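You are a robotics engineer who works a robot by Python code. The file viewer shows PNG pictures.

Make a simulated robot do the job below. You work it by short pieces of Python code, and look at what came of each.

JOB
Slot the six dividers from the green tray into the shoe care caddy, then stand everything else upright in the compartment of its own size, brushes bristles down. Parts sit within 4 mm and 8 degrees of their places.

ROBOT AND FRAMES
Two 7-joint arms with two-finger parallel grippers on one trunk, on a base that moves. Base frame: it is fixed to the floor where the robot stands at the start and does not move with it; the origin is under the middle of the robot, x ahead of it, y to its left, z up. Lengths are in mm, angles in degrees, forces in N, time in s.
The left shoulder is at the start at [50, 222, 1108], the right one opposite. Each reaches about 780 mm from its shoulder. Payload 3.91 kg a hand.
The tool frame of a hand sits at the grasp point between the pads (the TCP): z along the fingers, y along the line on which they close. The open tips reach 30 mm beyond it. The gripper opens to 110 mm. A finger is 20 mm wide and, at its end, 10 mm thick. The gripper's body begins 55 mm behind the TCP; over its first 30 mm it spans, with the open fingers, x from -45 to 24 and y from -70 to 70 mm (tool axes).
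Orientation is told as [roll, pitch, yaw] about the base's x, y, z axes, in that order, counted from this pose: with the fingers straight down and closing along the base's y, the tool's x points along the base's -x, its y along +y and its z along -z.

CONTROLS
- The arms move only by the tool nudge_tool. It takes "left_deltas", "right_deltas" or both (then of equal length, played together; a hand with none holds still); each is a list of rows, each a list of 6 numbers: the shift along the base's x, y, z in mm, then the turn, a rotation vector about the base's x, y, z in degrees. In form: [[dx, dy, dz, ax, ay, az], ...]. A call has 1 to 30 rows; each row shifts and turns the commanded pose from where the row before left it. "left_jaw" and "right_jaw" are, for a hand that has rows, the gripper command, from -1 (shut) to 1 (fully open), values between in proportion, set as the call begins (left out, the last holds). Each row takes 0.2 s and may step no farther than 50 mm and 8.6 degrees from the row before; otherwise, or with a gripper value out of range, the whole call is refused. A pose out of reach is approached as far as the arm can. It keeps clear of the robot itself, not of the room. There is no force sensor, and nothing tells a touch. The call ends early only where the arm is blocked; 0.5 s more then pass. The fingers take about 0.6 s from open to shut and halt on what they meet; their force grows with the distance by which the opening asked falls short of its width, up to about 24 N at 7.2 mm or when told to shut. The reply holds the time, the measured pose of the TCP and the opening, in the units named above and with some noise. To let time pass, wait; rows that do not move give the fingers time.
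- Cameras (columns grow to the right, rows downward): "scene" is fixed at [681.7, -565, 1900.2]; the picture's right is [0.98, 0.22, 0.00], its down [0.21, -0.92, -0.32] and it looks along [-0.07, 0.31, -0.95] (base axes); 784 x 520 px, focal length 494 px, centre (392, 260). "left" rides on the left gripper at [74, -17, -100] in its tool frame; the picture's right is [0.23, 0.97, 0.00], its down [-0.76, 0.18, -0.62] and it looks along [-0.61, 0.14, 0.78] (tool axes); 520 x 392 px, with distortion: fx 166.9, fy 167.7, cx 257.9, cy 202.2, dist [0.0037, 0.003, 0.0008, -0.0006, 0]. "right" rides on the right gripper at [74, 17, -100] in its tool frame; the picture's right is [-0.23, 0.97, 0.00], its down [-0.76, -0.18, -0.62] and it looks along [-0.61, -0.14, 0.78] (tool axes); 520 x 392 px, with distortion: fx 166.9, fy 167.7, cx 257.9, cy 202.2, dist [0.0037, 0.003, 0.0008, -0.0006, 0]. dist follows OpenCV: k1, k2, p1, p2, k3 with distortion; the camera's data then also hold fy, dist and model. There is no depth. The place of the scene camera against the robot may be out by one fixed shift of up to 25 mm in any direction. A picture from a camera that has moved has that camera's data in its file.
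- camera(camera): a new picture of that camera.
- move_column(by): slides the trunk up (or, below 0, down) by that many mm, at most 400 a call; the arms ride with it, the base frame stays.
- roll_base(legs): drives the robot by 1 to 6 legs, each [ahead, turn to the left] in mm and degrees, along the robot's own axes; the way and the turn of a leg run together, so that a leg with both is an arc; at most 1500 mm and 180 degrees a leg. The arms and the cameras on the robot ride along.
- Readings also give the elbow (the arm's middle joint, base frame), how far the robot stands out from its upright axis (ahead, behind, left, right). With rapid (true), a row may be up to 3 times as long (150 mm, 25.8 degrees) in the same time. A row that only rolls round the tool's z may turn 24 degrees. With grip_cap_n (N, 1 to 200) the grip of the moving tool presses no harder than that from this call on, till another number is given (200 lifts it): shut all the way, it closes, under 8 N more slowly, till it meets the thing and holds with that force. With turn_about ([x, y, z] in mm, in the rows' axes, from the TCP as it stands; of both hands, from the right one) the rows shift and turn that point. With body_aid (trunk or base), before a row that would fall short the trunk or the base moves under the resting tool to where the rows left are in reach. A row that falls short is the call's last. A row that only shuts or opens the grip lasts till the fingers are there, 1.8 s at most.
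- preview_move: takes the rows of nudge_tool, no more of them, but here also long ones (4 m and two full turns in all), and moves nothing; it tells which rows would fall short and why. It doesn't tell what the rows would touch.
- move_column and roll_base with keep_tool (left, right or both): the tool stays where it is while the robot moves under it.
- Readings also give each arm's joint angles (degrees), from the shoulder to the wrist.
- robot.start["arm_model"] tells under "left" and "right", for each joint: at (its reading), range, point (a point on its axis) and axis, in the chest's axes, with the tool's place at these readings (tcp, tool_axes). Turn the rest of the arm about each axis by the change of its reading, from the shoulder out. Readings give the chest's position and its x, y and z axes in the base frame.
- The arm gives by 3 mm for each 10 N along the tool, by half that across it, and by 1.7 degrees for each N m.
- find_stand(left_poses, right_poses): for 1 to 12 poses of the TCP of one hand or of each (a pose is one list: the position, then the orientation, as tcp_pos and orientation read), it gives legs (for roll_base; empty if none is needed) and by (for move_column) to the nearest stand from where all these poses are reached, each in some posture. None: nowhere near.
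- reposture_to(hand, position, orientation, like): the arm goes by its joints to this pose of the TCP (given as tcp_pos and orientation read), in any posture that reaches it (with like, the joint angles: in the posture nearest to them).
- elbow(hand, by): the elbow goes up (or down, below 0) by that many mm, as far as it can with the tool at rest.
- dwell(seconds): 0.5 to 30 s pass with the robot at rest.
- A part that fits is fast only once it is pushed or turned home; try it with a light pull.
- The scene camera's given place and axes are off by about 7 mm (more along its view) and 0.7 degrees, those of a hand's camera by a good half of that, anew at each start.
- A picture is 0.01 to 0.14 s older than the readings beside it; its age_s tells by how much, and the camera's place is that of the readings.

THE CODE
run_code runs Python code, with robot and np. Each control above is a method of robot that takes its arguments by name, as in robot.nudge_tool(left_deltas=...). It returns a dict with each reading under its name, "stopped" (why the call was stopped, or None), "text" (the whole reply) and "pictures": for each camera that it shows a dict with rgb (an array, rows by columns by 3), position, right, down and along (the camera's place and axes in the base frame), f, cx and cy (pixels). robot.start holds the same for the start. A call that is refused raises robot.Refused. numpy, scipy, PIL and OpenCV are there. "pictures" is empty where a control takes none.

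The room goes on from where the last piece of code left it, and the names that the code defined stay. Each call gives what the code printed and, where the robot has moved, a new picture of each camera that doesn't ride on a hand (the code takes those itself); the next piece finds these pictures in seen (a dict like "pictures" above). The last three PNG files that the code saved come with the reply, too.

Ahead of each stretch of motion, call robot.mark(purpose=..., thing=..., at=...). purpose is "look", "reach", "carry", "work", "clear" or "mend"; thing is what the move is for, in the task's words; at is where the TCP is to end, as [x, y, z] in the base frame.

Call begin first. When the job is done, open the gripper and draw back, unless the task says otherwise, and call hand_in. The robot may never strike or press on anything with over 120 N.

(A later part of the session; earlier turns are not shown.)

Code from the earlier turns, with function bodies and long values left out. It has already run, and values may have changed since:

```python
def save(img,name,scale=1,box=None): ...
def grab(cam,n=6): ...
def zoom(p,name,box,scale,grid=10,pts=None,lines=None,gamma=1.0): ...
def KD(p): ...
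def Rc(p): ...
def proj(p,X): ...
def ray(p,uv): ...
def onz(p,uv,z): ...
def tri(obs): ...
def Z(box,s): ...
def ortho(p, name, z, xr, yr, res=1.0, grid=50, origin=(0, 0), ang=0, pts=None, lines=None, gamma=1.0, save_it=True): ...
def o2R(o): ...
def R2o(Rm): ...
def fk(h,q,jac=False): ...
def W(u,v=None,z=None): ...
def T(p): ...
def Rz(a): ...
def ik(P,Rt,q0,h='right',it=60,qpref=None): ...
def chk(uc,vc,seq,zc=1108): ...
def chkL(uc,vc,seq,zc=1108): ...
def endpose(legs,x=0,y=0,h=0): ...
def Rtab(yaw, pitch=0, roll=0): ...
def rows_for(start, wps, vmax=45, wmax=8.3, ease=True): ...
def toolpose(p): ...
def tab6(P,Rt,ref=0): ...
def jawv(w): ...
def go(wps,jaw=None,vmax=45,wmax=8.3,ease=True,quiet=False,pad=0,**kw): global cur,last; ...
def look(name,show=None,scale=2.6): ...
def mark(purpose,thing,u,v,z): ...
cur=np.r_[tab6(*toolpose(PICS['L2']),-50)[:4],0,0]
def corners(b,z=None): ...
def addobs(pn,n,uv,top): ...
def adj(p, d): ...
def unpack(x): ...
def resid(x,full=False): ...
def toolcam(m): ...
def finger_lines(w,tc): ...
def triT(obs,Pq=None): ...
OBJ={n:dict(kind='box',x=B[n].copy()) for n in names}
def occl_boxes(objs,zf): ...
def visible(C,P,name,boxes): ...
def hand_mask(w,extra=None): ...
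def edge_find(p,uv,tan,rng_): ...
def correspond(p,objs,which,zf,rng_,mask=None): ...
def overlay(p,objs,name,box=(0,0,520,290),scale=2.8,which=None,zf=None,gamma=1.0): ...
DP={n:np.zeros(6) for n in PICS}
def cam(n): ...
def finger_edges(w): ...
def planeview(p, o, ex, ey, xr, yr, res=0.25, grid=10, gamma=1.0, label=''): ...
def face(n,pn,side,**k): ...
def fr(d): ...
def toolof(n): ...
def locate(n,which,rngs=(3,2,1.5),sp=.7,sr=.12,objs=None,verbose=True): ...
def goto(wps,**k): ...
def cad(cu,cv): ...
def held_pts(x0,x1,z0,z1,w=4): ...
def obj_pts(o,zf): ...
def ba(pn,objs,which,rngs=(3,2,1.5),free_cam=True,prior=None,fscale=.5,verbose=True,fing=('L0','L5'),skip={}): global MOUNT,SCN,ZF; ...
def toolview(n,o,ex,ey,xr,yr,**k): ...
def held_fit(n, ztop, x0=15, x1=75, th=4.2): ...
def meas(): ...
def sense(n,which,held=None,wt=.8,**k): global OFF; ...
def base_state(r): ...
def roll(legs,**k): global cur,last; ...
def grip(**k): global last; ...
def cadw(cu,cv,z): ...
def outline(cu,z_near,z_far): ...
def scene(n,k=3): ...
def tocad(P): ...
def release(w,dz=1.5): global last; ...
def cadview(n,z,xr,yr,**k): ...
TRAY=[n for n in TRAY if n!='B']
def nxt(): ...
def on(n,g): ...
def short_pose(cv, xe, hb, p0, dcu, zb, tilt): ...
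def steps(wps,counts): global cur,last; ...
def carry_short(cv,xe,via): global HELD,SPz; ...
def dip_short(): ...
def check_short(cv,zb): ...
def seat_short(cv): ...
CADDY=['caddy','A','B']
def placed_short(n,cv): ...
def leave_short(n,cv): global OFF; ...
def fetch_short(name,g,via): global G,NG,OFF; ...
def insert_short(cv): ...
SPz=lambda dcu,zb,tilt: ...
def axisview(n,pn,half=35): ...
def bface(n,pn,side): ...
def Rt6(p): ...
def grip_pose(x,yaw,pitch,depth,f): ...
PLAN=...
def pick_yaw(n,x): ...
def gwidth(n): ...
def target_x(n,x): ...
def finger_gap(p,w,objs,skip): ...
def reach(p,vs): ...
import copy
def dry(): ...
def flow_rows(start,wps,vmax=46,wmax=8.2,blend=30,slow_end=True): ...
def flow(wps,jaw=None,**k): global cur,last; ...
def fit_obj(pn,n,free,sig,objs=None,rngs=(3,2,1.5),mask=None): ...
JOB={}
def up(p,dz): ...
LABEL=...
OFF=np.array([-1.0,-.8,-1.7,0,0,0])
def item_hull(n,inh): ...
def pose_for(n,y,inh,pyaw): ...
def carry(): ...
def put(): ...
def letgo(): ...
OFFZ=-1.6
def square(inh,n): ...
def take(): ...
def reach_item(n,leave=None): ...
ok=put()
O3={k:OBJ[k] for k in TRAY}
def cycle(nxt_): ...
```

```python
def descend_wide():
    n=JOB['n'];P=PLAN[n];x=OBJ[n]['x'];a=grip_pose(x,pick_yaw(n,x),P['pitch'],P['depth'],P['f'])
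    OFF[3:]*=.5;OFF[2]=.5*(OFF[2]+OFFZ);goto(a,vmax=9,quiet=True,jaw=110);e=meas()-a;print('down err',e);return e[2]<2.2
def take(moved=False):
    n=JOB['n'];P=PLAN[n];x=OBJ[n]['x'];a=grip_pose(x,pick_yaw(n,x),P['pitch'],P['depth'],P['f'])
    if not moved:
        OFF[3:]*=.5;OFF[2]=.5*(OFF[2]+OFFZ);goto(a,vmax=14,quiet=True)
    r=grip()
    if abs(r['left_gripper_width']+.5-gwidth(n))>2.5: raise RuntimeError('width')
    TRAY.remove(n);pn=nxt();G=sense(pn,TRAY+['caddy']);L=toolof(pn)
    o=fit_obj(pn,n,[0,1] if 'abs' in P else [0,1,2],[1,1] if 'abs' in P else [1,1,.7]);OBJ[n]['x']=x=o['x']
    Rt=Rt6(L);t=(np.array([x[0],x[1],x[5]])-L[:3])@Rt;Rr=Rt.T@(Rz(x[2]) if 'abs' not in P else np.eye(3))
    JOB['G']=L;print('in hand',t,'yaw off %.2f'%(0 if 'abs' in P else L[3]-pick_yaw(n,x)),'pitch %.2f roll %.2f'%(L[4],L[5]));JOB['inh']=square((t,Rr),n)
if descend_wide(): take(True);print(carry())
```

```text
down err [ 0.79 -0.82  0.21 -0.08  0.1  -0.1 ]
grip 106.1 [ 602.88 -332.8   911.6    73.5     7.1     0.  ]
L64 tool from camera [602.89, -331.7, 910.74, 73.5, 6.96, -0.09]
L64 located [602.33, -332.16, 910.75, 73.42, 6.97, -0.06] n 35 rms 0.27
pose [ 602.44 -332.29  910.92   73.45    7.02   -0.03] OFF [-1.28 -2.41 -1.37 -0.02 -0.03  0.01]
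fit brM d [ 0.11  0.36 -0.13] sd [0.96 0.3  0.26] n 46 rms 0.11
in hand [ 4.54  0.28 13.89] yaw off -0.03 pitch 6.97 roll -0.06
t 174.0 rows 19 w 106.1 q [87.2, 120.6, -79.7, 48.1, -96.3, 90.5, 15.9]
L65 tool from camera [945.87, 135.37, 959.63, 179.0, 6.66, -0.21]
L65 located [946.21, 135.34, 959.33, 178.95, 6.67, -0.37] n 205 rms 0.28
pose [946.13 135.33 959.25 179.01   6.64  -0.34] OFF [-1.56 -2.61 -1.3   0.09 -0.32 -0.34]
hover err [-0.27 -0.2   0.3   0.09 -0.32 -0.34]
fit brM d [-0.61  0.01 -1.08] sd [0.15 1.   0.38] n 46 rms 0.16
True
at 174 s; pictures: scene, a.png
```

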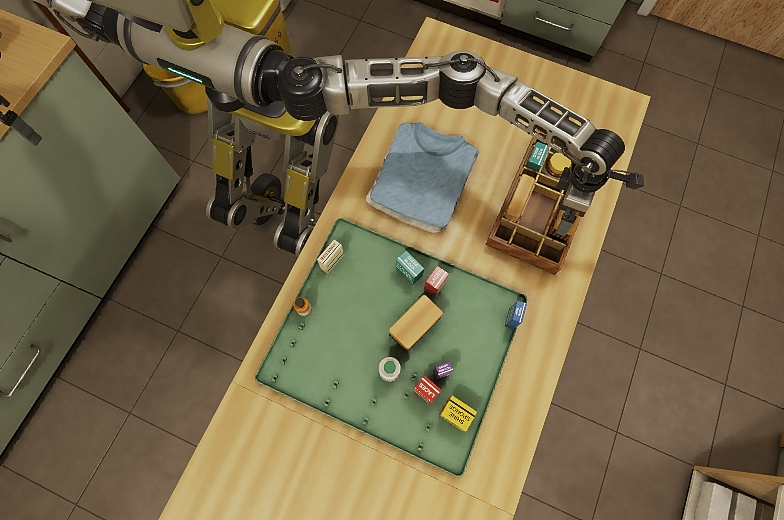

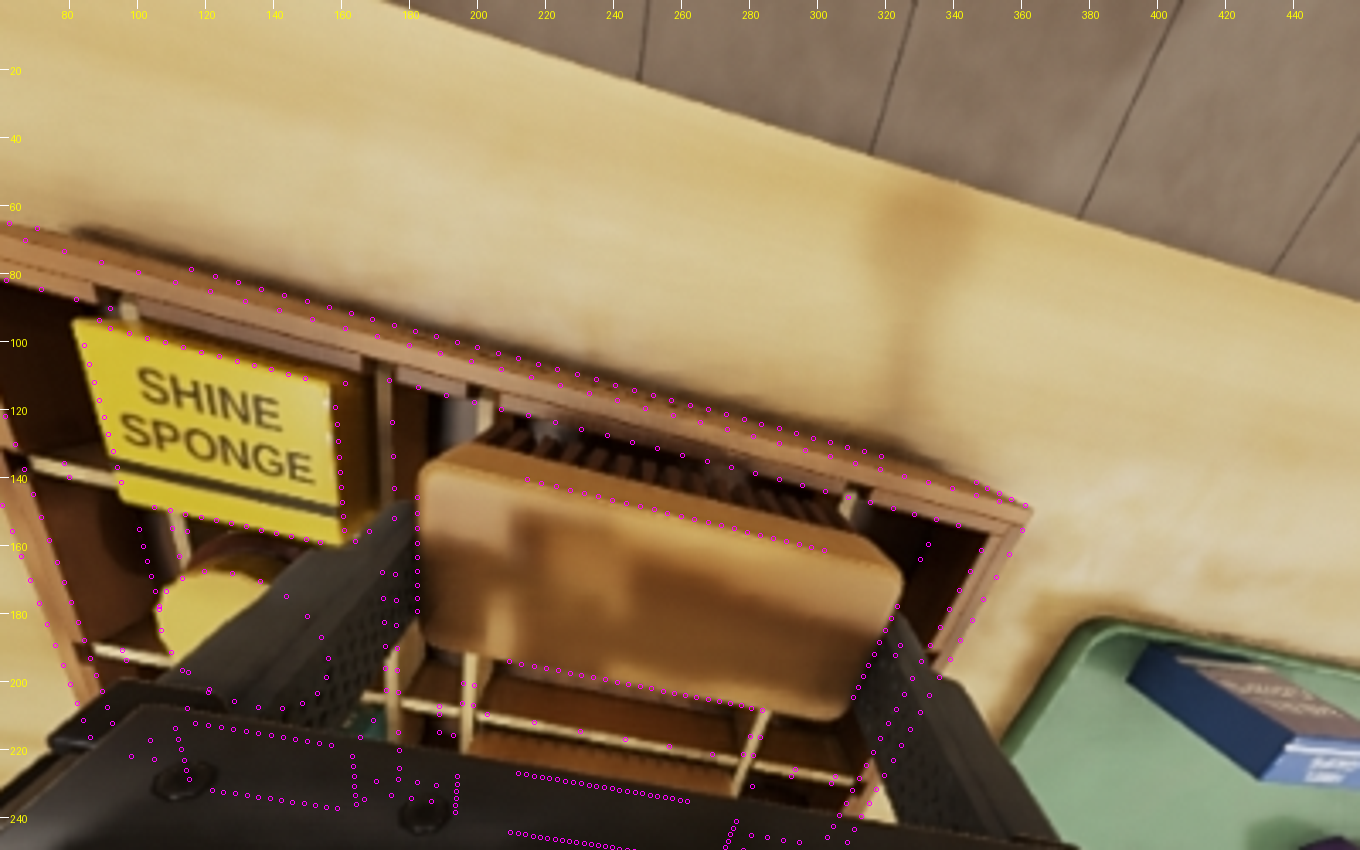

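```python
JOB['b'][0]+=.2
ok=put();print(ok)
if ok: letgo();print(reach_item('brL',leave=LABEL['brM']))
```

```text
t 175.5 rows 6 w 106.1 q [93.8, 121.5, -88.3, 49.5, -96.9, 85.6, 16.5]
L66 tool from camera [945.43, 135.24, 918.84, 179.02, 7.26, -0.05]
L66 located [947.04, 135.88, 918.34, 178.94, 7.25, -0.25] n 160 rms 0.22
pose [947.04 135.9  918.21 179.     7.19  -0.15] OFF [-1.12 -2.25 -0.89  0.13  0.06 -0.32]
seat err [ 0.44  0.36 -0.24  0.08  0.22 -0.15]
True
released 110.0
t 177.5 rows 4 w 110.0 q [89.3, 122.4, -78.6, 59.9, -97.8, 93.8, 23.5]
t 180.3 rows 12 w 110.0 q [84.3, 93.7, -80.8, 85.1, -90.1, 93.7, 60.6]
L67 tool from camera [743.29, -215.1, 937.58, 159.68, 0.13, -0.17]
L67 located [743.97, -215.77, 938.31, 159.65, 0.13, -0.24] n 185 rms 0.34
pose [ 743.99 -215.75  938.21  159.67    0.12   -0.19] OFF [-1.15 -2.56 -0.13  0.1  -0.04 -0.36]
hover err [-0.03 -0.31  1.33  0.05  0.12 -0.19]
fit brL d [ 0.08 -0.02 -0.14] sd [0.08 0.12 0.2 ] n 70 rms 0.15
True
at 180 s; pictures: scene, b.png, a.png
```

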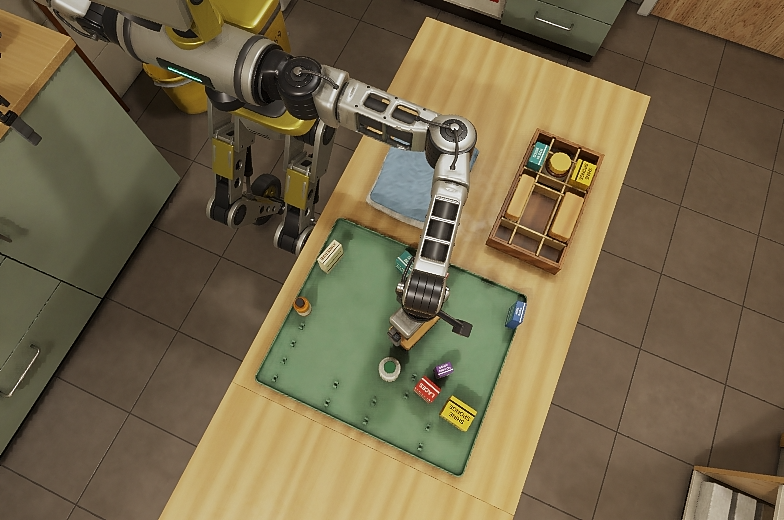

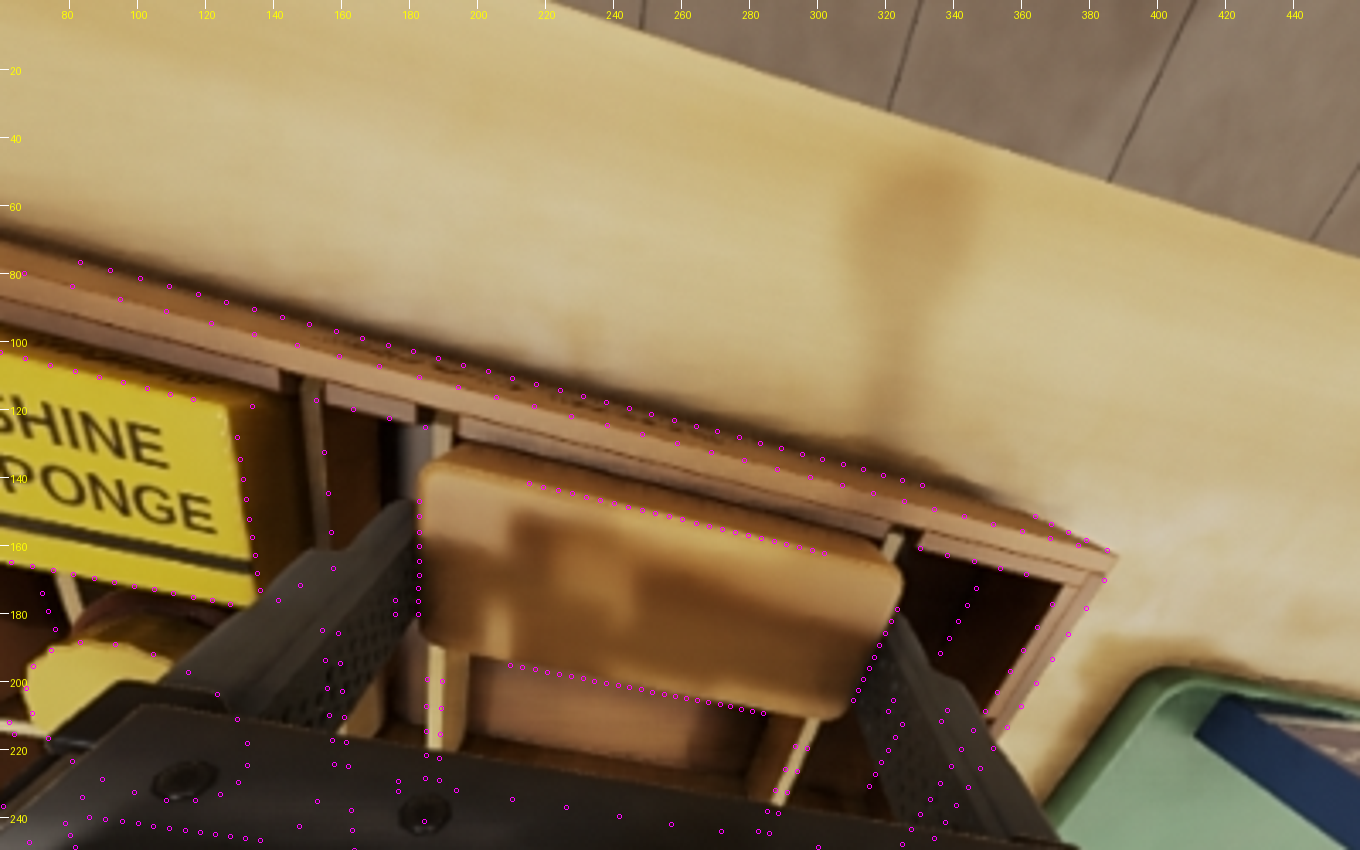

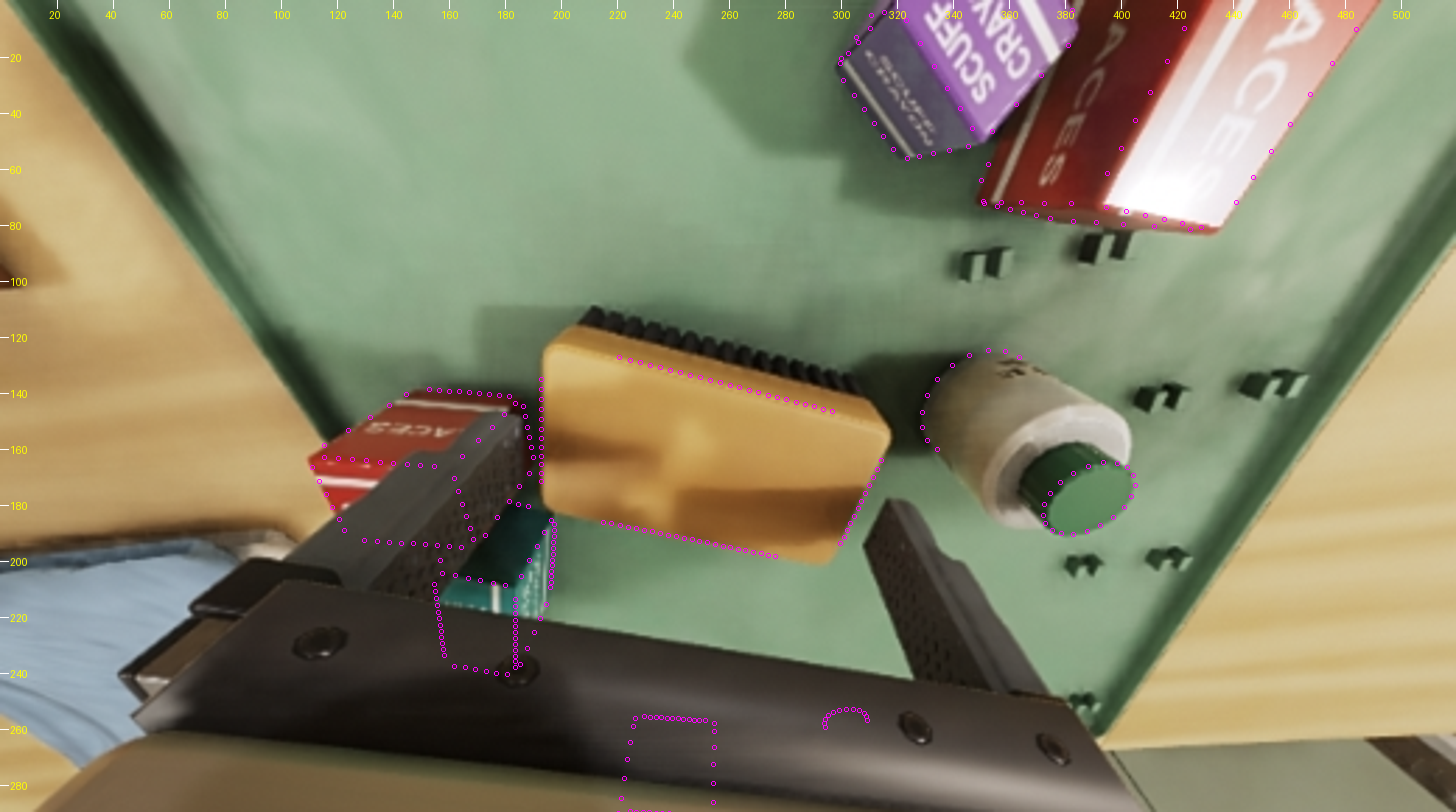

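```python
def finish(nxt_):
    n=JOB['n']
    if not carry(): print('CHECK hover');return
    if not put(): print('CHECK seat');return
    letgo()
    if nxt_: print('next ok',reach_item(nxt_,leave=LABEL[n]))
if descend_wide(): take(True);finish('purple')
```

```text
down err [-0.09 -0.74 -1.19  0.23  0.1   0.  ]
grip 106.3 [ 743.9  -216.13  909.7   159.7     0.1    -0.1 ]
L68 tool from camera [743.54, -215.4, 910.8, 159.64, 0.12, -0.16]
L68 located [744.18, -215.78, 910.23, 159.6, 0.13, -0.16] n 90 rms 0.36
pose [ 744.13 -215.85  910.12  159.64    0.12   -0.14] OFF [-1.12 -2.95 -1.63  0.21  0.1  -0.32]
fit brL d [ 0.63  0.33 -0.05] sd [0.18 0.44 0.2 ] n 47 rms 0.13
in hand [ 0.25 -0.77 12.35] yaw off 0.17 pitch 0.13 roll -0.16
t 185.5 rows 14 w 106.3 q [82.6, 128.8, -83.3, 62.7, -86.5, 92.8, 22.9]
L69 tool from camera [893.77, 136.43, 957.88, 179.1, 0.16, -0.05]
L69 located [893.8, 136.27, 958.08, 178.94, 0.23, -0.35] n 220 rms 0.37
pose [893.93 136.39 958.26 178.96   0.22  -0.29] OFF [-2.35 -3.06 -1.77  0.04  0.09 -0.29]
hover err [-1.23 -0.11 -0.17  0.04  0.09 -0.29]
fit brL d [ 0.25 -0.    1.45] sd [0.27 1.   0.66] n 28 rms 0.22
t 187.0 rows 6 w 106.3 q [88.8, 128.4, -91.0, 62.5, -88.6, 88.6, 22.8]
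L70 tool from camera [895.16, 135.91, 918.04, 179.1, 0.19, -0.06]
L70 located [895.32, 136.5, 917.86, 178.82, 0.27, -0.39] n 174 rms 0.35
pose [895.32 136.29 917.91 178.97   0.2   -0.28] OFF [-2.2  -3.27 -0.91  0.07  0.12 -0.42]
seat err [ 0.15 -0.21 -0.02  0.05  0.07 -0.28]
released 109.9
t 188.9 rows 4 w 109.9 q [81.0, 125.6, -80.3, 65.7, -86.3, 94.4, 24.4]
t 191.7 rows 12 w 39.8 q [79.4, 68.3, -60.1, 35.1, -108.9, 98.2, 7.3]
L71 tool from camera [834.31, -279.7, 941.74, 133.33, -0.05, -0.09]
L71 located [835.43, -280.61, 941.93, 133.5, -0.04, -0.08] n 206 rms 0.30
pose [ 835.36 -280.58  941.8   133.42   -0.02   -0.09] OFF [ 0.02 -2.57 -1.88  0.29  0.02 -0.24]
hover err [ 2.22  0.7  -0.2   0.27 -0.02 -0.09]
fit purple d [ 0.47 -0.22  0.29] sd [0.14 0.13 0.52] n 43 rms 0.27
next ok True
at 192 s; pictures: scene, b.png, a.png
```

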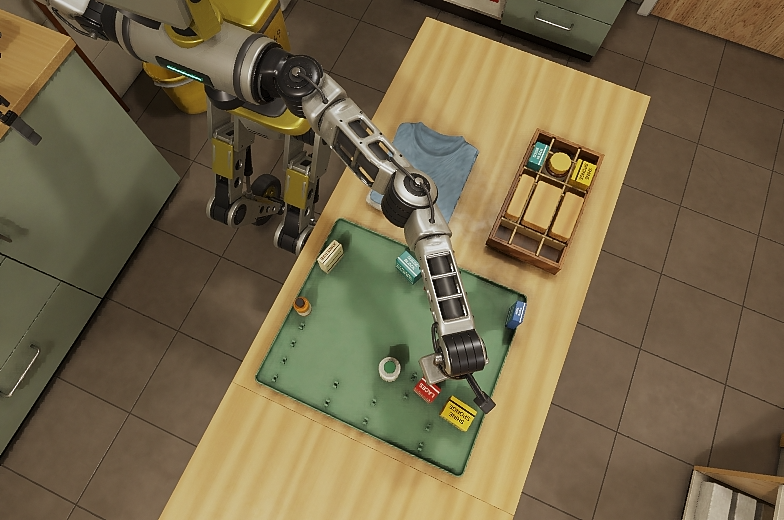

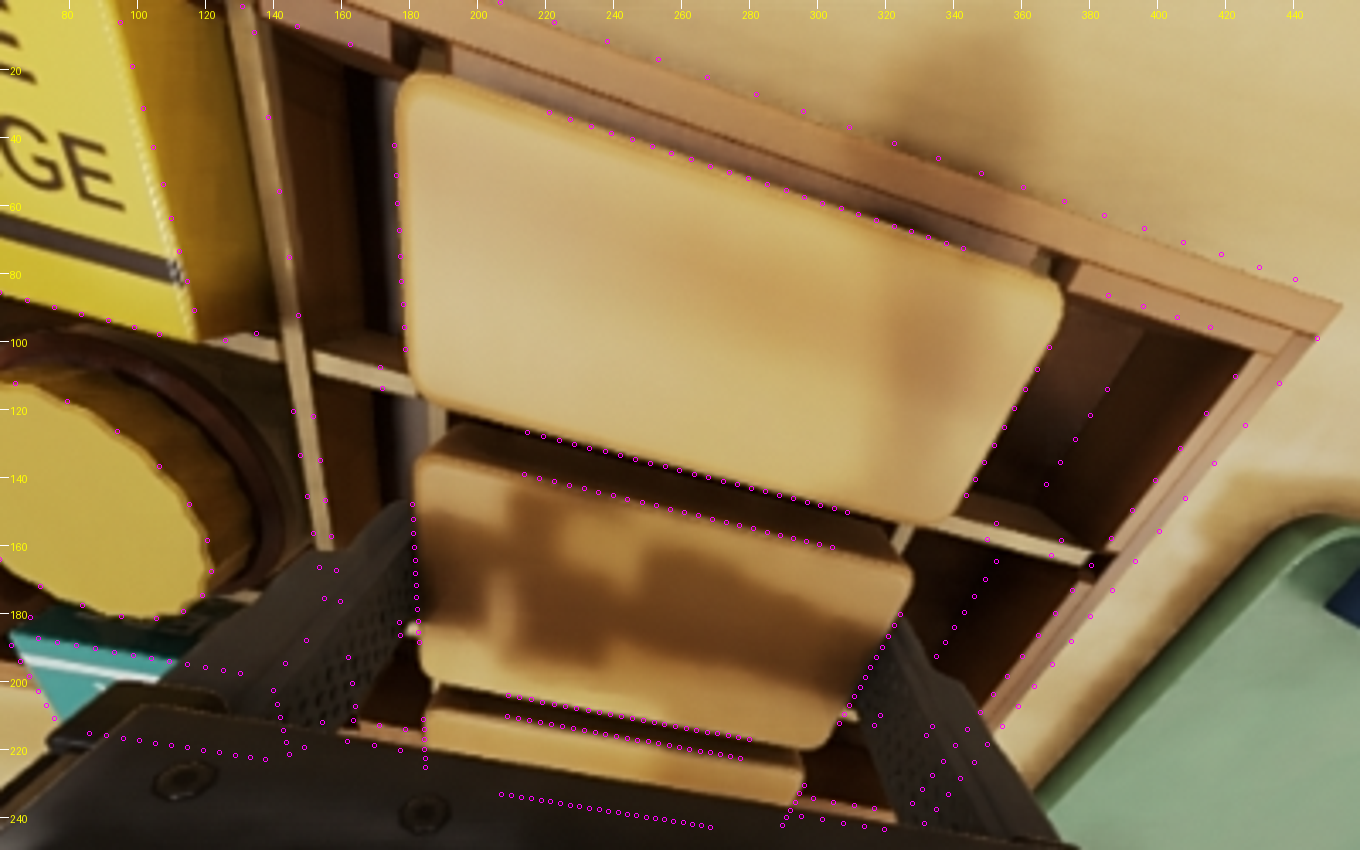

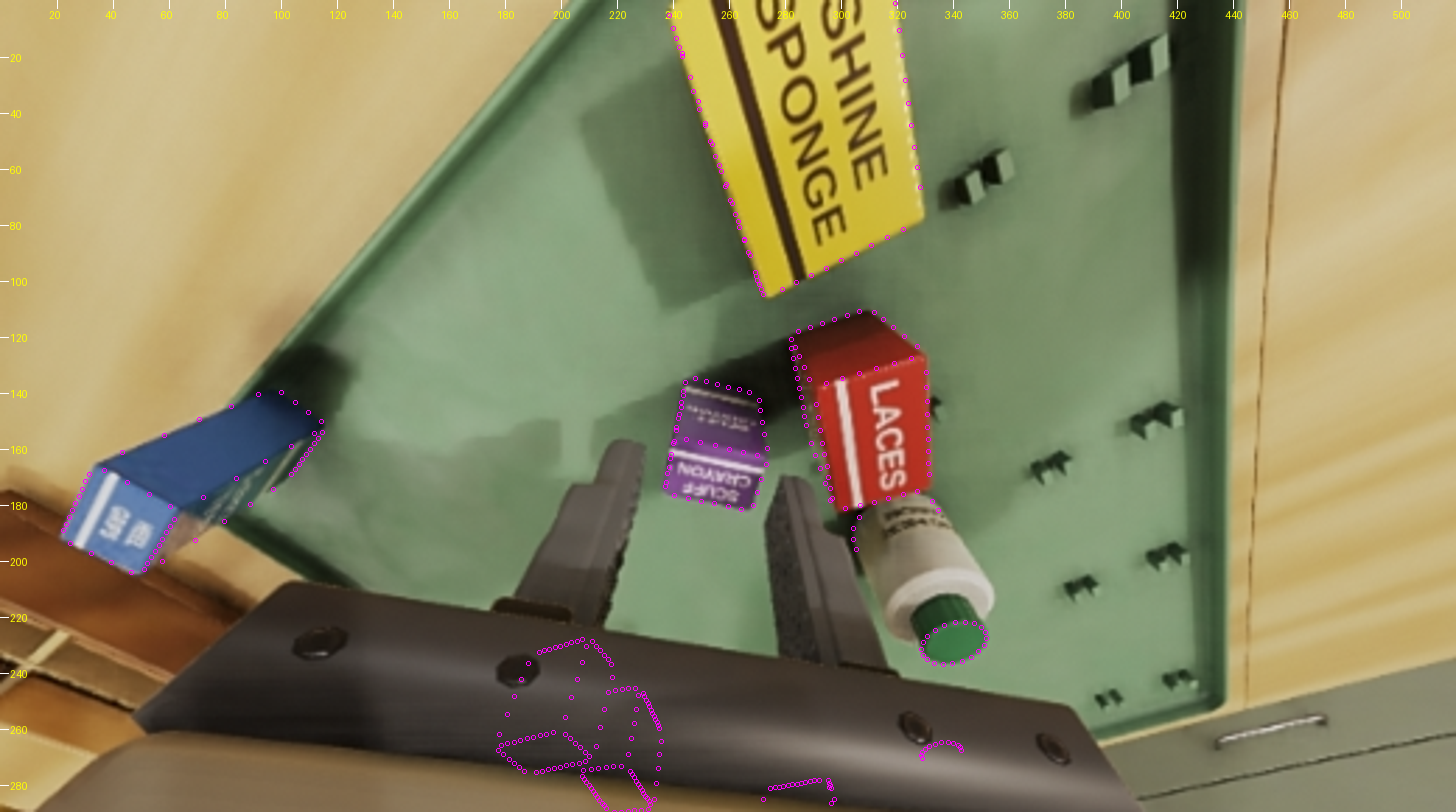

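```python
STRUCT=['caddy','A','B','s1','s2','s3','s4']
_sense=sense
def sense(n,which,held=None,**k):
    if which is CADDY: which=STRUCT
    return _sense(n,which,held,**k)
PLAN['bees'].update(depth=10.5,drop=2.6,ro=5);PLAN['blue'].update(depth=11.5,drop=.8)
OFF[0]=-.3
take();OFF[:2]=[-1.2,-2.4];finish('bees')
```

```text
grip 29.6 [ 833.17 -281.47  916.    133.3     0.     -0.1 ]
L72 tool from camera [831.93, -281.41, 916.71, 133.29, 0.05, -0.09]
L72 located [833.48, -281.72, 916.26, 133.59, 0.08, -0.32] n 151 rms 0.31
pose [ 833.42 -281.67  916.21  133.48    0.05   -0.23] OFF [-0.49 -2.74 -2.53  0.19  0.06 -0.35]
fit purple d [ 0.73 -0.28  0.11] sd [0.22 0.22 0.62] n 19 rms 0.31
in hand [ 0.61 -0.51 13.26] yaw off 0.04 pitch 0.08 roll -0.32
t 196.7 rows 16 w 29.6 q [84.1, 143.9, -83.4, 74.6, -86.3, 94.0, -70.3]
L73 tool from camera [845.61, 209.42, 964.29, 88.94, 0.02, -0.27]
L73 located [845.31, 208.52, 964.38, 88.98, 0.03, -0.25] n 57 rms 0.14
pose [845.82 208.56 964.37  89.03   0.02  -0.23] OFF [-1.23 -2.83 -1.7   0.11 -0.06 -0.23]
hover err [-0.03 -0.43 -0.1   0.11 -0.06 -0.23]
fit purple d [ 1.25 -0.22  0.26] sd [0.25 0.48 0.73] n 16 rms 0.33
t 198.1 rows 6 w 29.6 q [89.2, 144.1, -89.2, 75.5, -89.5, 90.2, -70.1]
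L74 tool from camera [844.97, 209.8, 925.09, 88.99, 0.01, -0.33]
L74 located [844.94, 208.96, 924.95, 89.02, 0.05, -0.33] n 32 rms 0.12
pose [844.91 209.05 925.28  89.05   0.03  -0.28] OFF [-2.18 -2.76  0.47  0.19 -0.08 -0.39]
seat err [-0.95  0.07  1.31  0.13 -0.05 -0.28]
released 37.5
t 199.9 rows 4 w 37.5 q [85.0, 146.9, -81.6, 86.8, -86.1, 95.6, -61.9]
t 203.0 rows 13 w 32.5 q [82.8, 97.4, -76.2, 135.0, -84.8, 94.1, 24.7]
L75 tool from camera [520.42, -156.28, 948.03, 77.35, 0.08, -0.22]
L75 located [518.9, -157.09, 947.91, 77.3, 0.13, -0.2] n 167 rms 0.21
pose [ 518.86 -156.92  947.77   77.34    0.04   -0.24] OFF [-2.29 -2.21 -1.18  0.26  0.01 -0.36]
hover err [-0.11  0.55  0.47  0.2   0.04 -0.24]
fit bees d [ 0.01 -0.01  0.12] sd [0.08 0.15 0.24] n 63 rms 0.20
next ok True
at 203 s; pictures: scene, b.png, a.png
```

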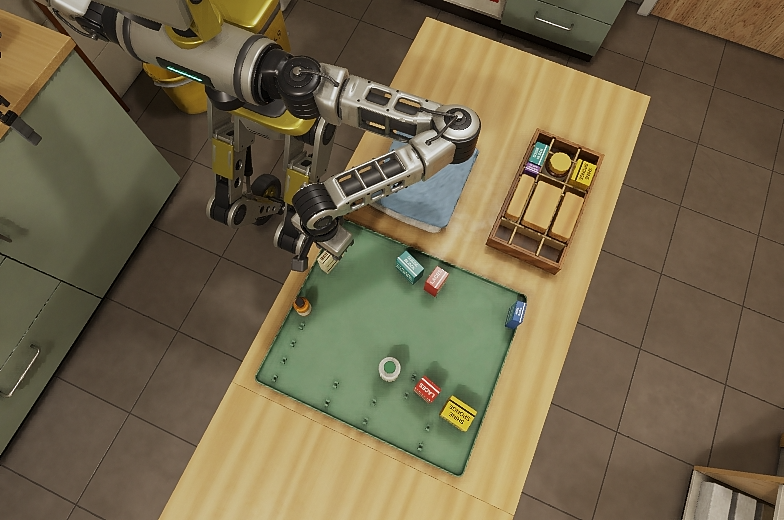

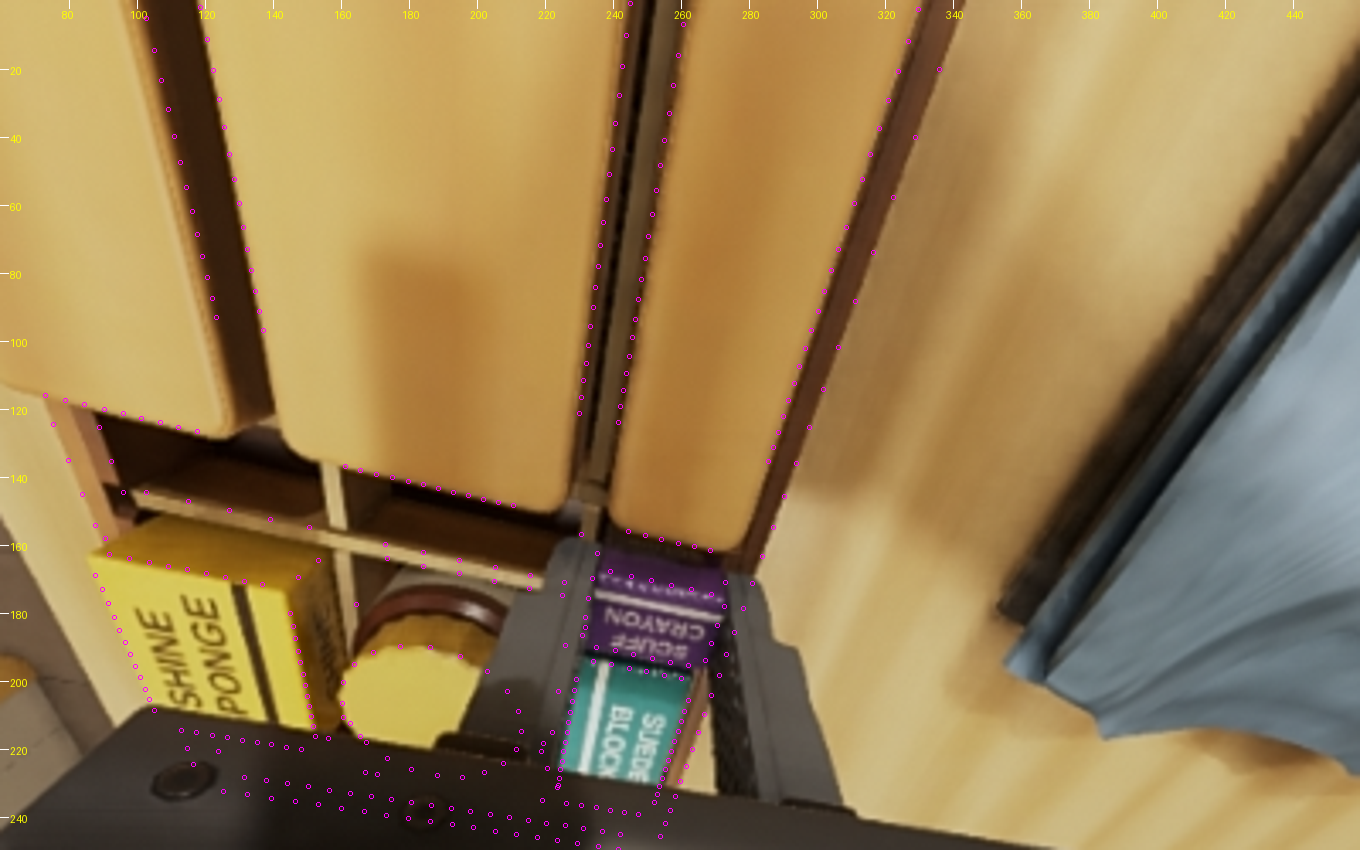

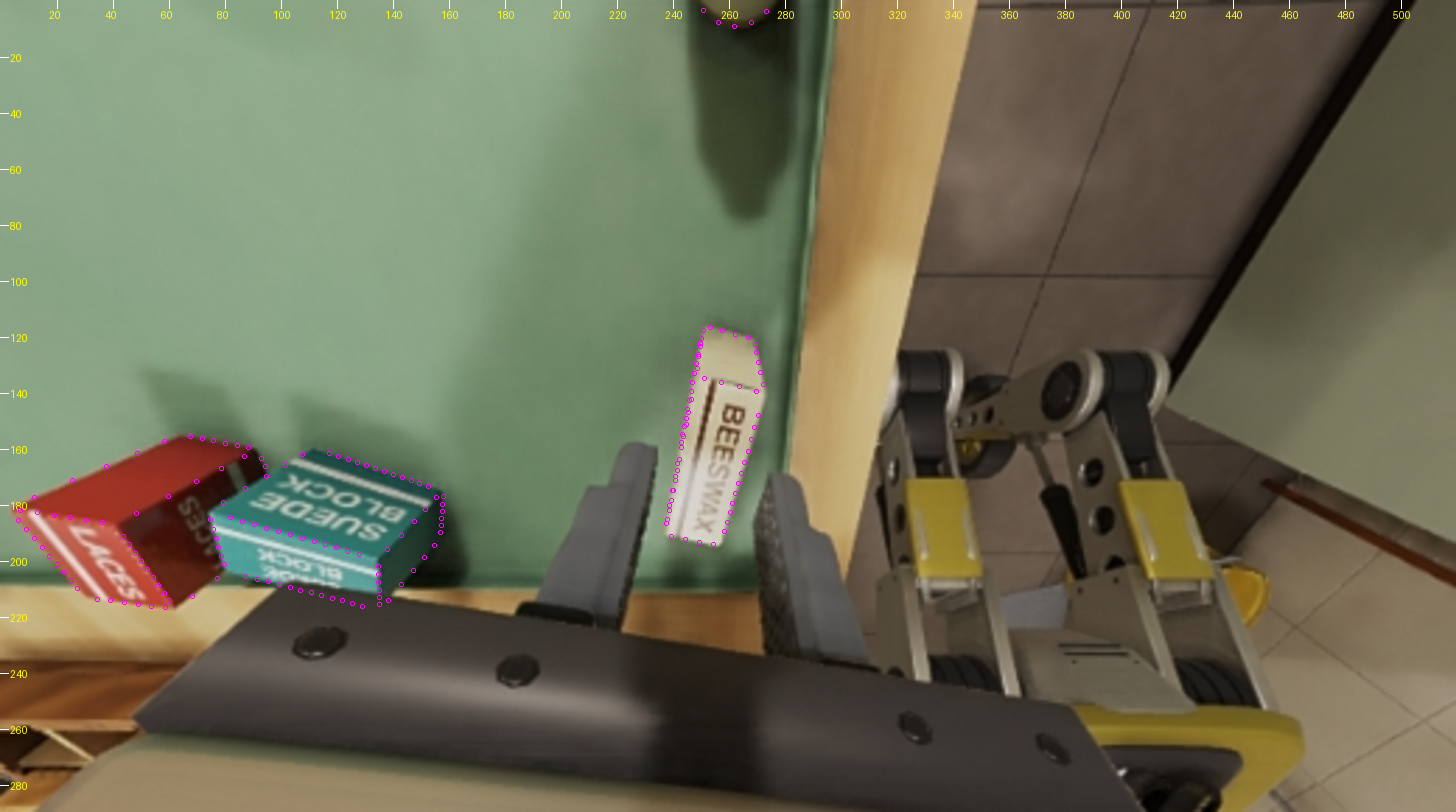

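```python
print(JOB['n'], cur, OFF)
cycle('blue')
```

```text
bees [ 521.15 -154.71  948.95   77.08    0.03    0.12] [-2.29 -2.21 -1.18  0.26  0.01 -0.36]
grip 20.4 [ 520.53 -158.13  928.2    77.4    -0.1    -0.2 ]
L76 tool from camera [519.98, -156.56, 927.89, 77.29, -0.02, -0.14]
L76 located [519.26, -157.59, 928.06, 77.28, -0.04, -0.21] n 94 rms 0.19
pose [ 519.51 -157.7   928.09   77.33   -0.07   -0.2 ] OFF [-1.76 -2.43 -1.1   0.2  -0.06 -0.38]
fit bees d [ 0.08 -0.24  0.37] sd [0.19 0.15 0.47] n 30 rms 0.19
in hand [ 0.19  0.24 19.76] yaw off -0.34 pitch -0.04 roll -0.21
t 208.4 rows 18 w 20.4 q [79.6, 132.6, -82.3, 54.3, -84.2, 93.9, 10.6]
L77 tool from camera [895.38, 208.46, 975.91, 178.69, 0.32, 0.07]
L77 located [896.28, 208.17, 976.69, 178.61, 0.24, -0.0] n 190 rms 0.22
pose [896.06 208.2  976.69 178.65   0.27  -0.  ] OFF [-2.31 -1.61 -1.18 -0.27  0.31 -0.  ]
hover err [-0.55  0.81  0.42 -0.27  0.31 -0.  ]
fit bees d [ 0.18 -0.22  0.21] sd [0.26 0.13 0.59] n 30 rms 0.28
t 210.0 rows 6 w 20.4 q [83.8, 132.5, -88.5, 55.4, -84.8, 89.7, 11.7]
L78 tool from camera [896.23, 206.02, 939.43, 179.1, 0.21, -0.01]
L78 located [897.26, 206.66, 939.26, 179.13, 0.21, -0.07] n 155 rms 0.24
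pose [897.35 206.69 939.27 179.16   0.25   0.  ] OFF [-1.57 -2.31 -0.48  0.11  0.44  0.  ]
seat err [ 0.74 -0.69  3.5   0.24  0.29  0.  ]
released 25.0
t 212.1 rows 4 w 25.0 q [80.9, 130.0, -81.8, 59.1, -85.6, 92.8, 6.5]
t 215.0 rows 12 w 32.1 q [75.1, 96.5, -70.2, 42.5, -85.3, 88.0, -47.6]
L79 tool from camera [924.31, -105.94, 952.35, 96.49, 9.84, 0.06]
L79 located [924.26, -106.09, 951.36, 96.49, 9.8, -0.06] n 146 rms 0.32
pose [ 924.66 -106.11  951.47   96.46    9.8     0.  ] OFF [-3.36 -2.93 -1.46  0.11 -0.05  0.  ]
hover err [-1.79 -0.62 -0.07  0.25 -0.2   0.  ]
fit blue d [ 0.03  0.03 -0.03] sd [0.1  0.16 0.35] n 52 rms 0.30
next ok True
at 215 s; pictures: scene, b.png, a.png
```

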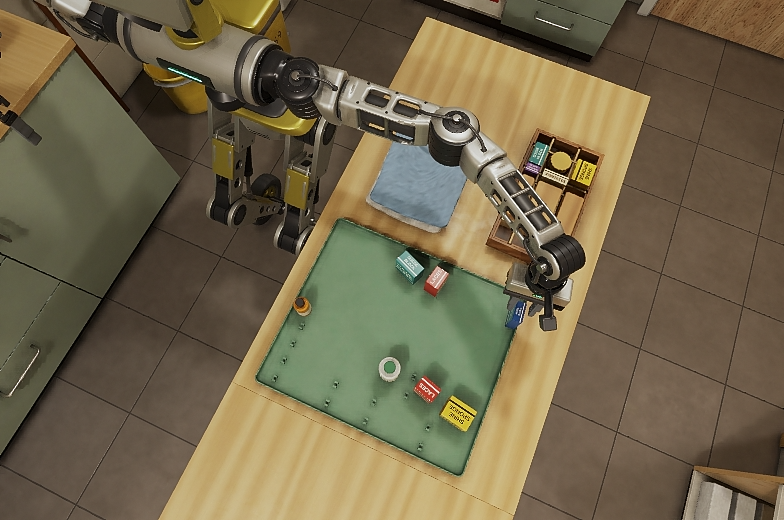

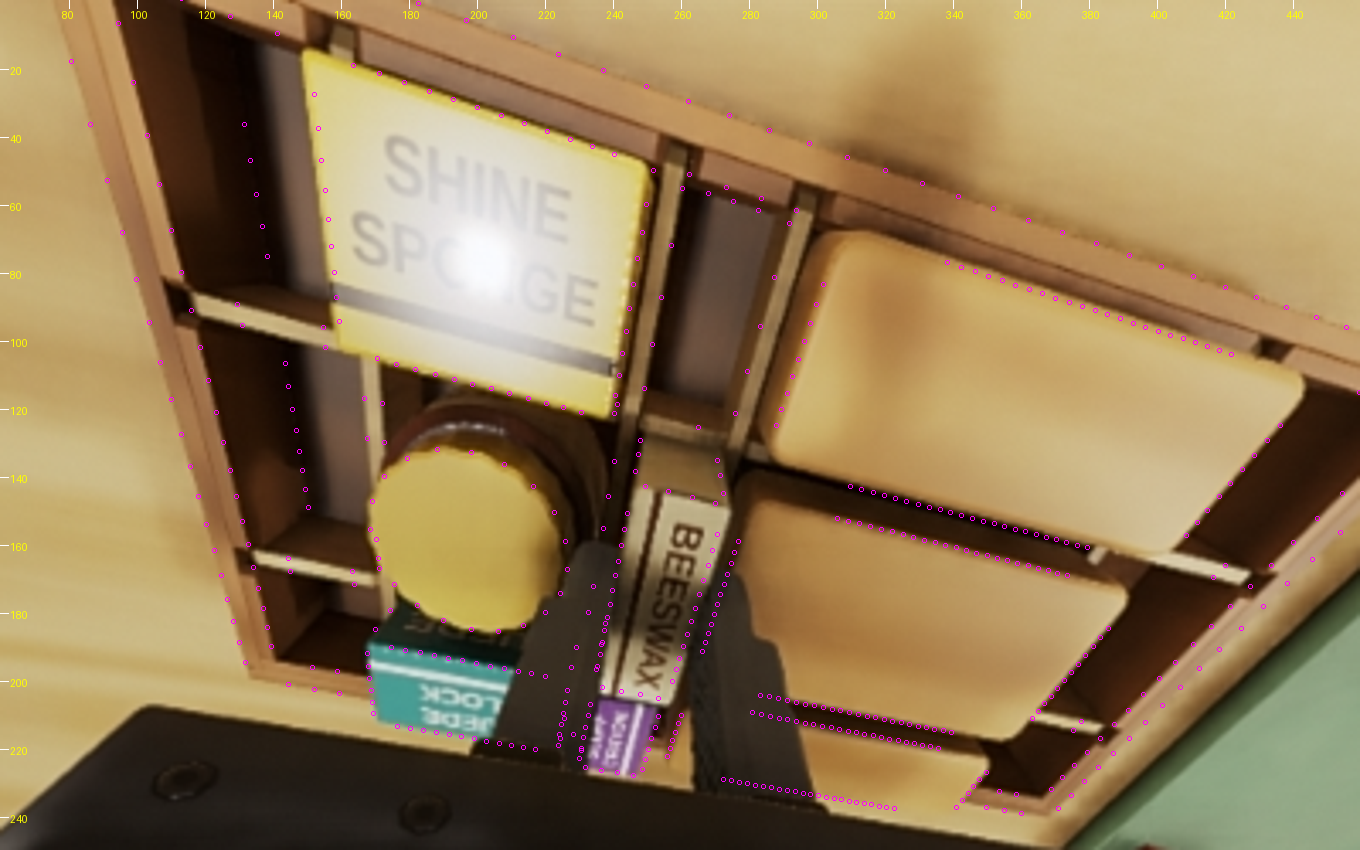

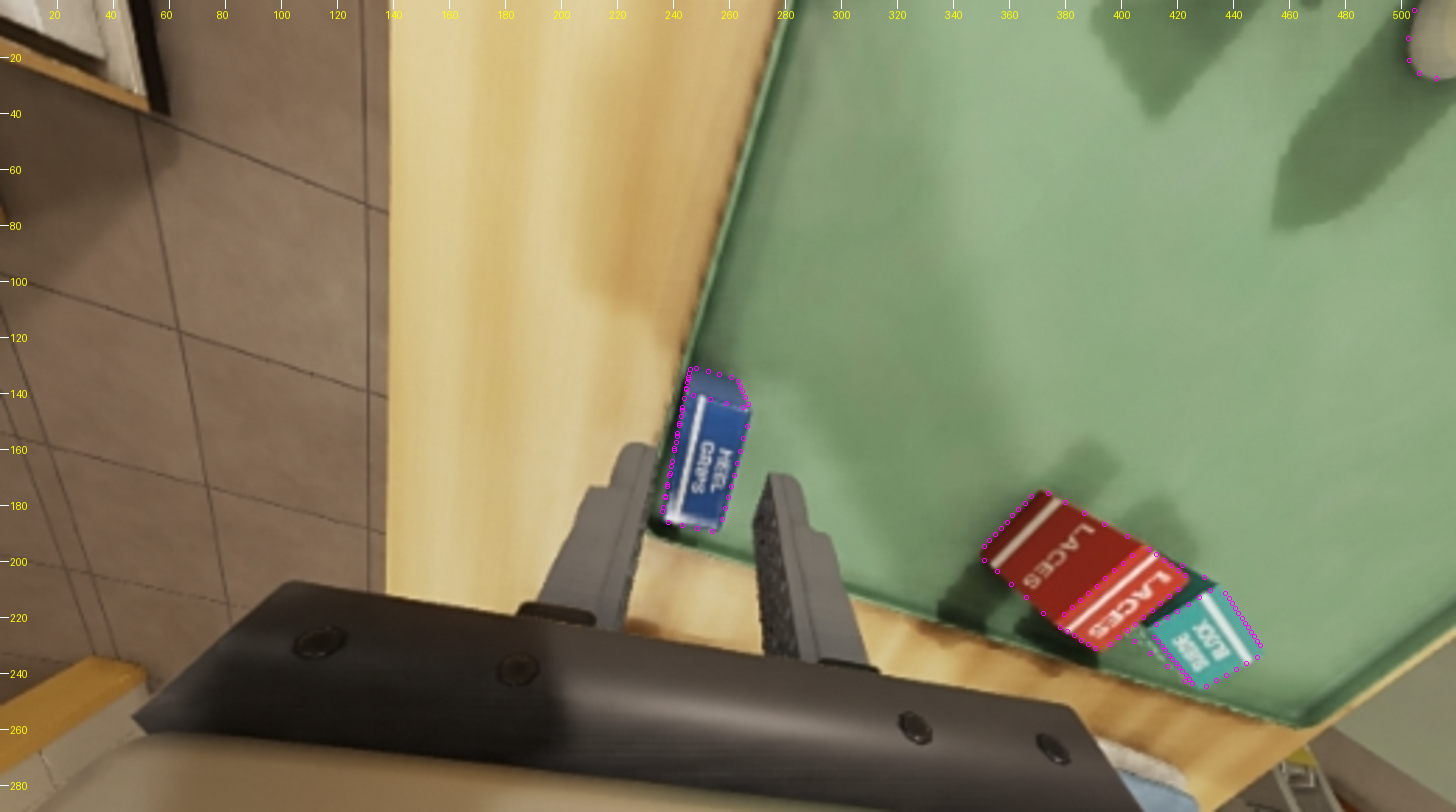

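```python
cycle('suede1')
```

```text
grip 19.7 [ 928.66 -105.42  931.4    96.2     9.8     0.1 ]
L80 tool from camera [927.84, -104.73, 931.06, 96.17, 9.83, 0.07]
L80 located [927.8, -104.35, 931.33, 96.18, 9.84, 0.02] n 88 rms 0.34
pose [ 927.97 -104.56  931.35   96.19    9.83    0.05] OFF [-1.87 -2.04 -1.23  0.06 -0.2   0.05]
fit blue d [1.08 0.16 0.36] sd [0.24 0.15 0.6 ] n 27 rms 0.27
in hand [ 5.86  0.32 19.62] yaw off -0.37 pitch 9.84 roll 0.02
t 220.0 rows 16 w 19.6 q [94.1, 125.4, -70.6, 45.6, -109.2, 94.6, 5.9]
L81 tool from camera [944.61, 205.31, 978.96, 179.03, 9.75, -0.22]
L81 located [944.79, 205.83, 979.3, 178.95, 9.78, -0.3] n 190 rms 0.27
pose [944.91 205.91 979.04 179.01   9.75  -0.22] OFF [-1.76 -2.61 -2.1   0.09 -0.1  -0.22]
hover err [ 0.11 -0.57 -0.5   0.09 -0.1  -0.22]
fit blue d [-0.02  0.15 -0.13] sd [0.18 0.15 0.67] n 27 rms 0.24
t 221.5 rows 6 w 19.6 q [99.7, 126.8, -78.1, 47.2, -109.1, 90.6, 6.6]
L82 tool from camera [945.29, 205.82, 941.28, 179.02, 9.77, -0.07]
L82 located [945.04, 206.44, 940.66, 178.94, 9.79, -0.21] n 157 rms 0.23
pose [945.18 206.03 940.69 179.     9.75  -0.17] OFF [-1.37 -3.06 -0.99  0.13 -0.14 -0.28]
seat err [ 0.38 -0.45  1.65  0.08 -0.09 -0.17]
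released 26.3
t 223.4 rows 4 w 26.3 q [96.8, 130.3, -75.1, 60.1, -104.5, 97.0, 3.4]
t 227.1 rows 16 w 64.6 q [78.7, 111.4, -78.7, 113.5, -88.3, 95.7, -20.4]
L83 tool from camera [682.0, -113.14, 936.54, 67.62, -6.96, 0.1]
L83 located [681.49, -114.61, 937.02, 67.64, -6.88, 0.11] n 84 rms 0.27
pose [ 681.6  -114.54  936.78   67.7    -6.93    0.11] OFF [-1.18 -3.9  -2.42 -0.01  0.03 -0.  ]
hover err [ 0.2  -0.84 -0.58 -0.06  0.07  0.11]
fit suede1 d [0.02 0.08 0.13] sd [0.13 0.12 0.37] n 57 rms 0.28
next ok True
at 227 s; pictures: scene, b.png, a.png
```

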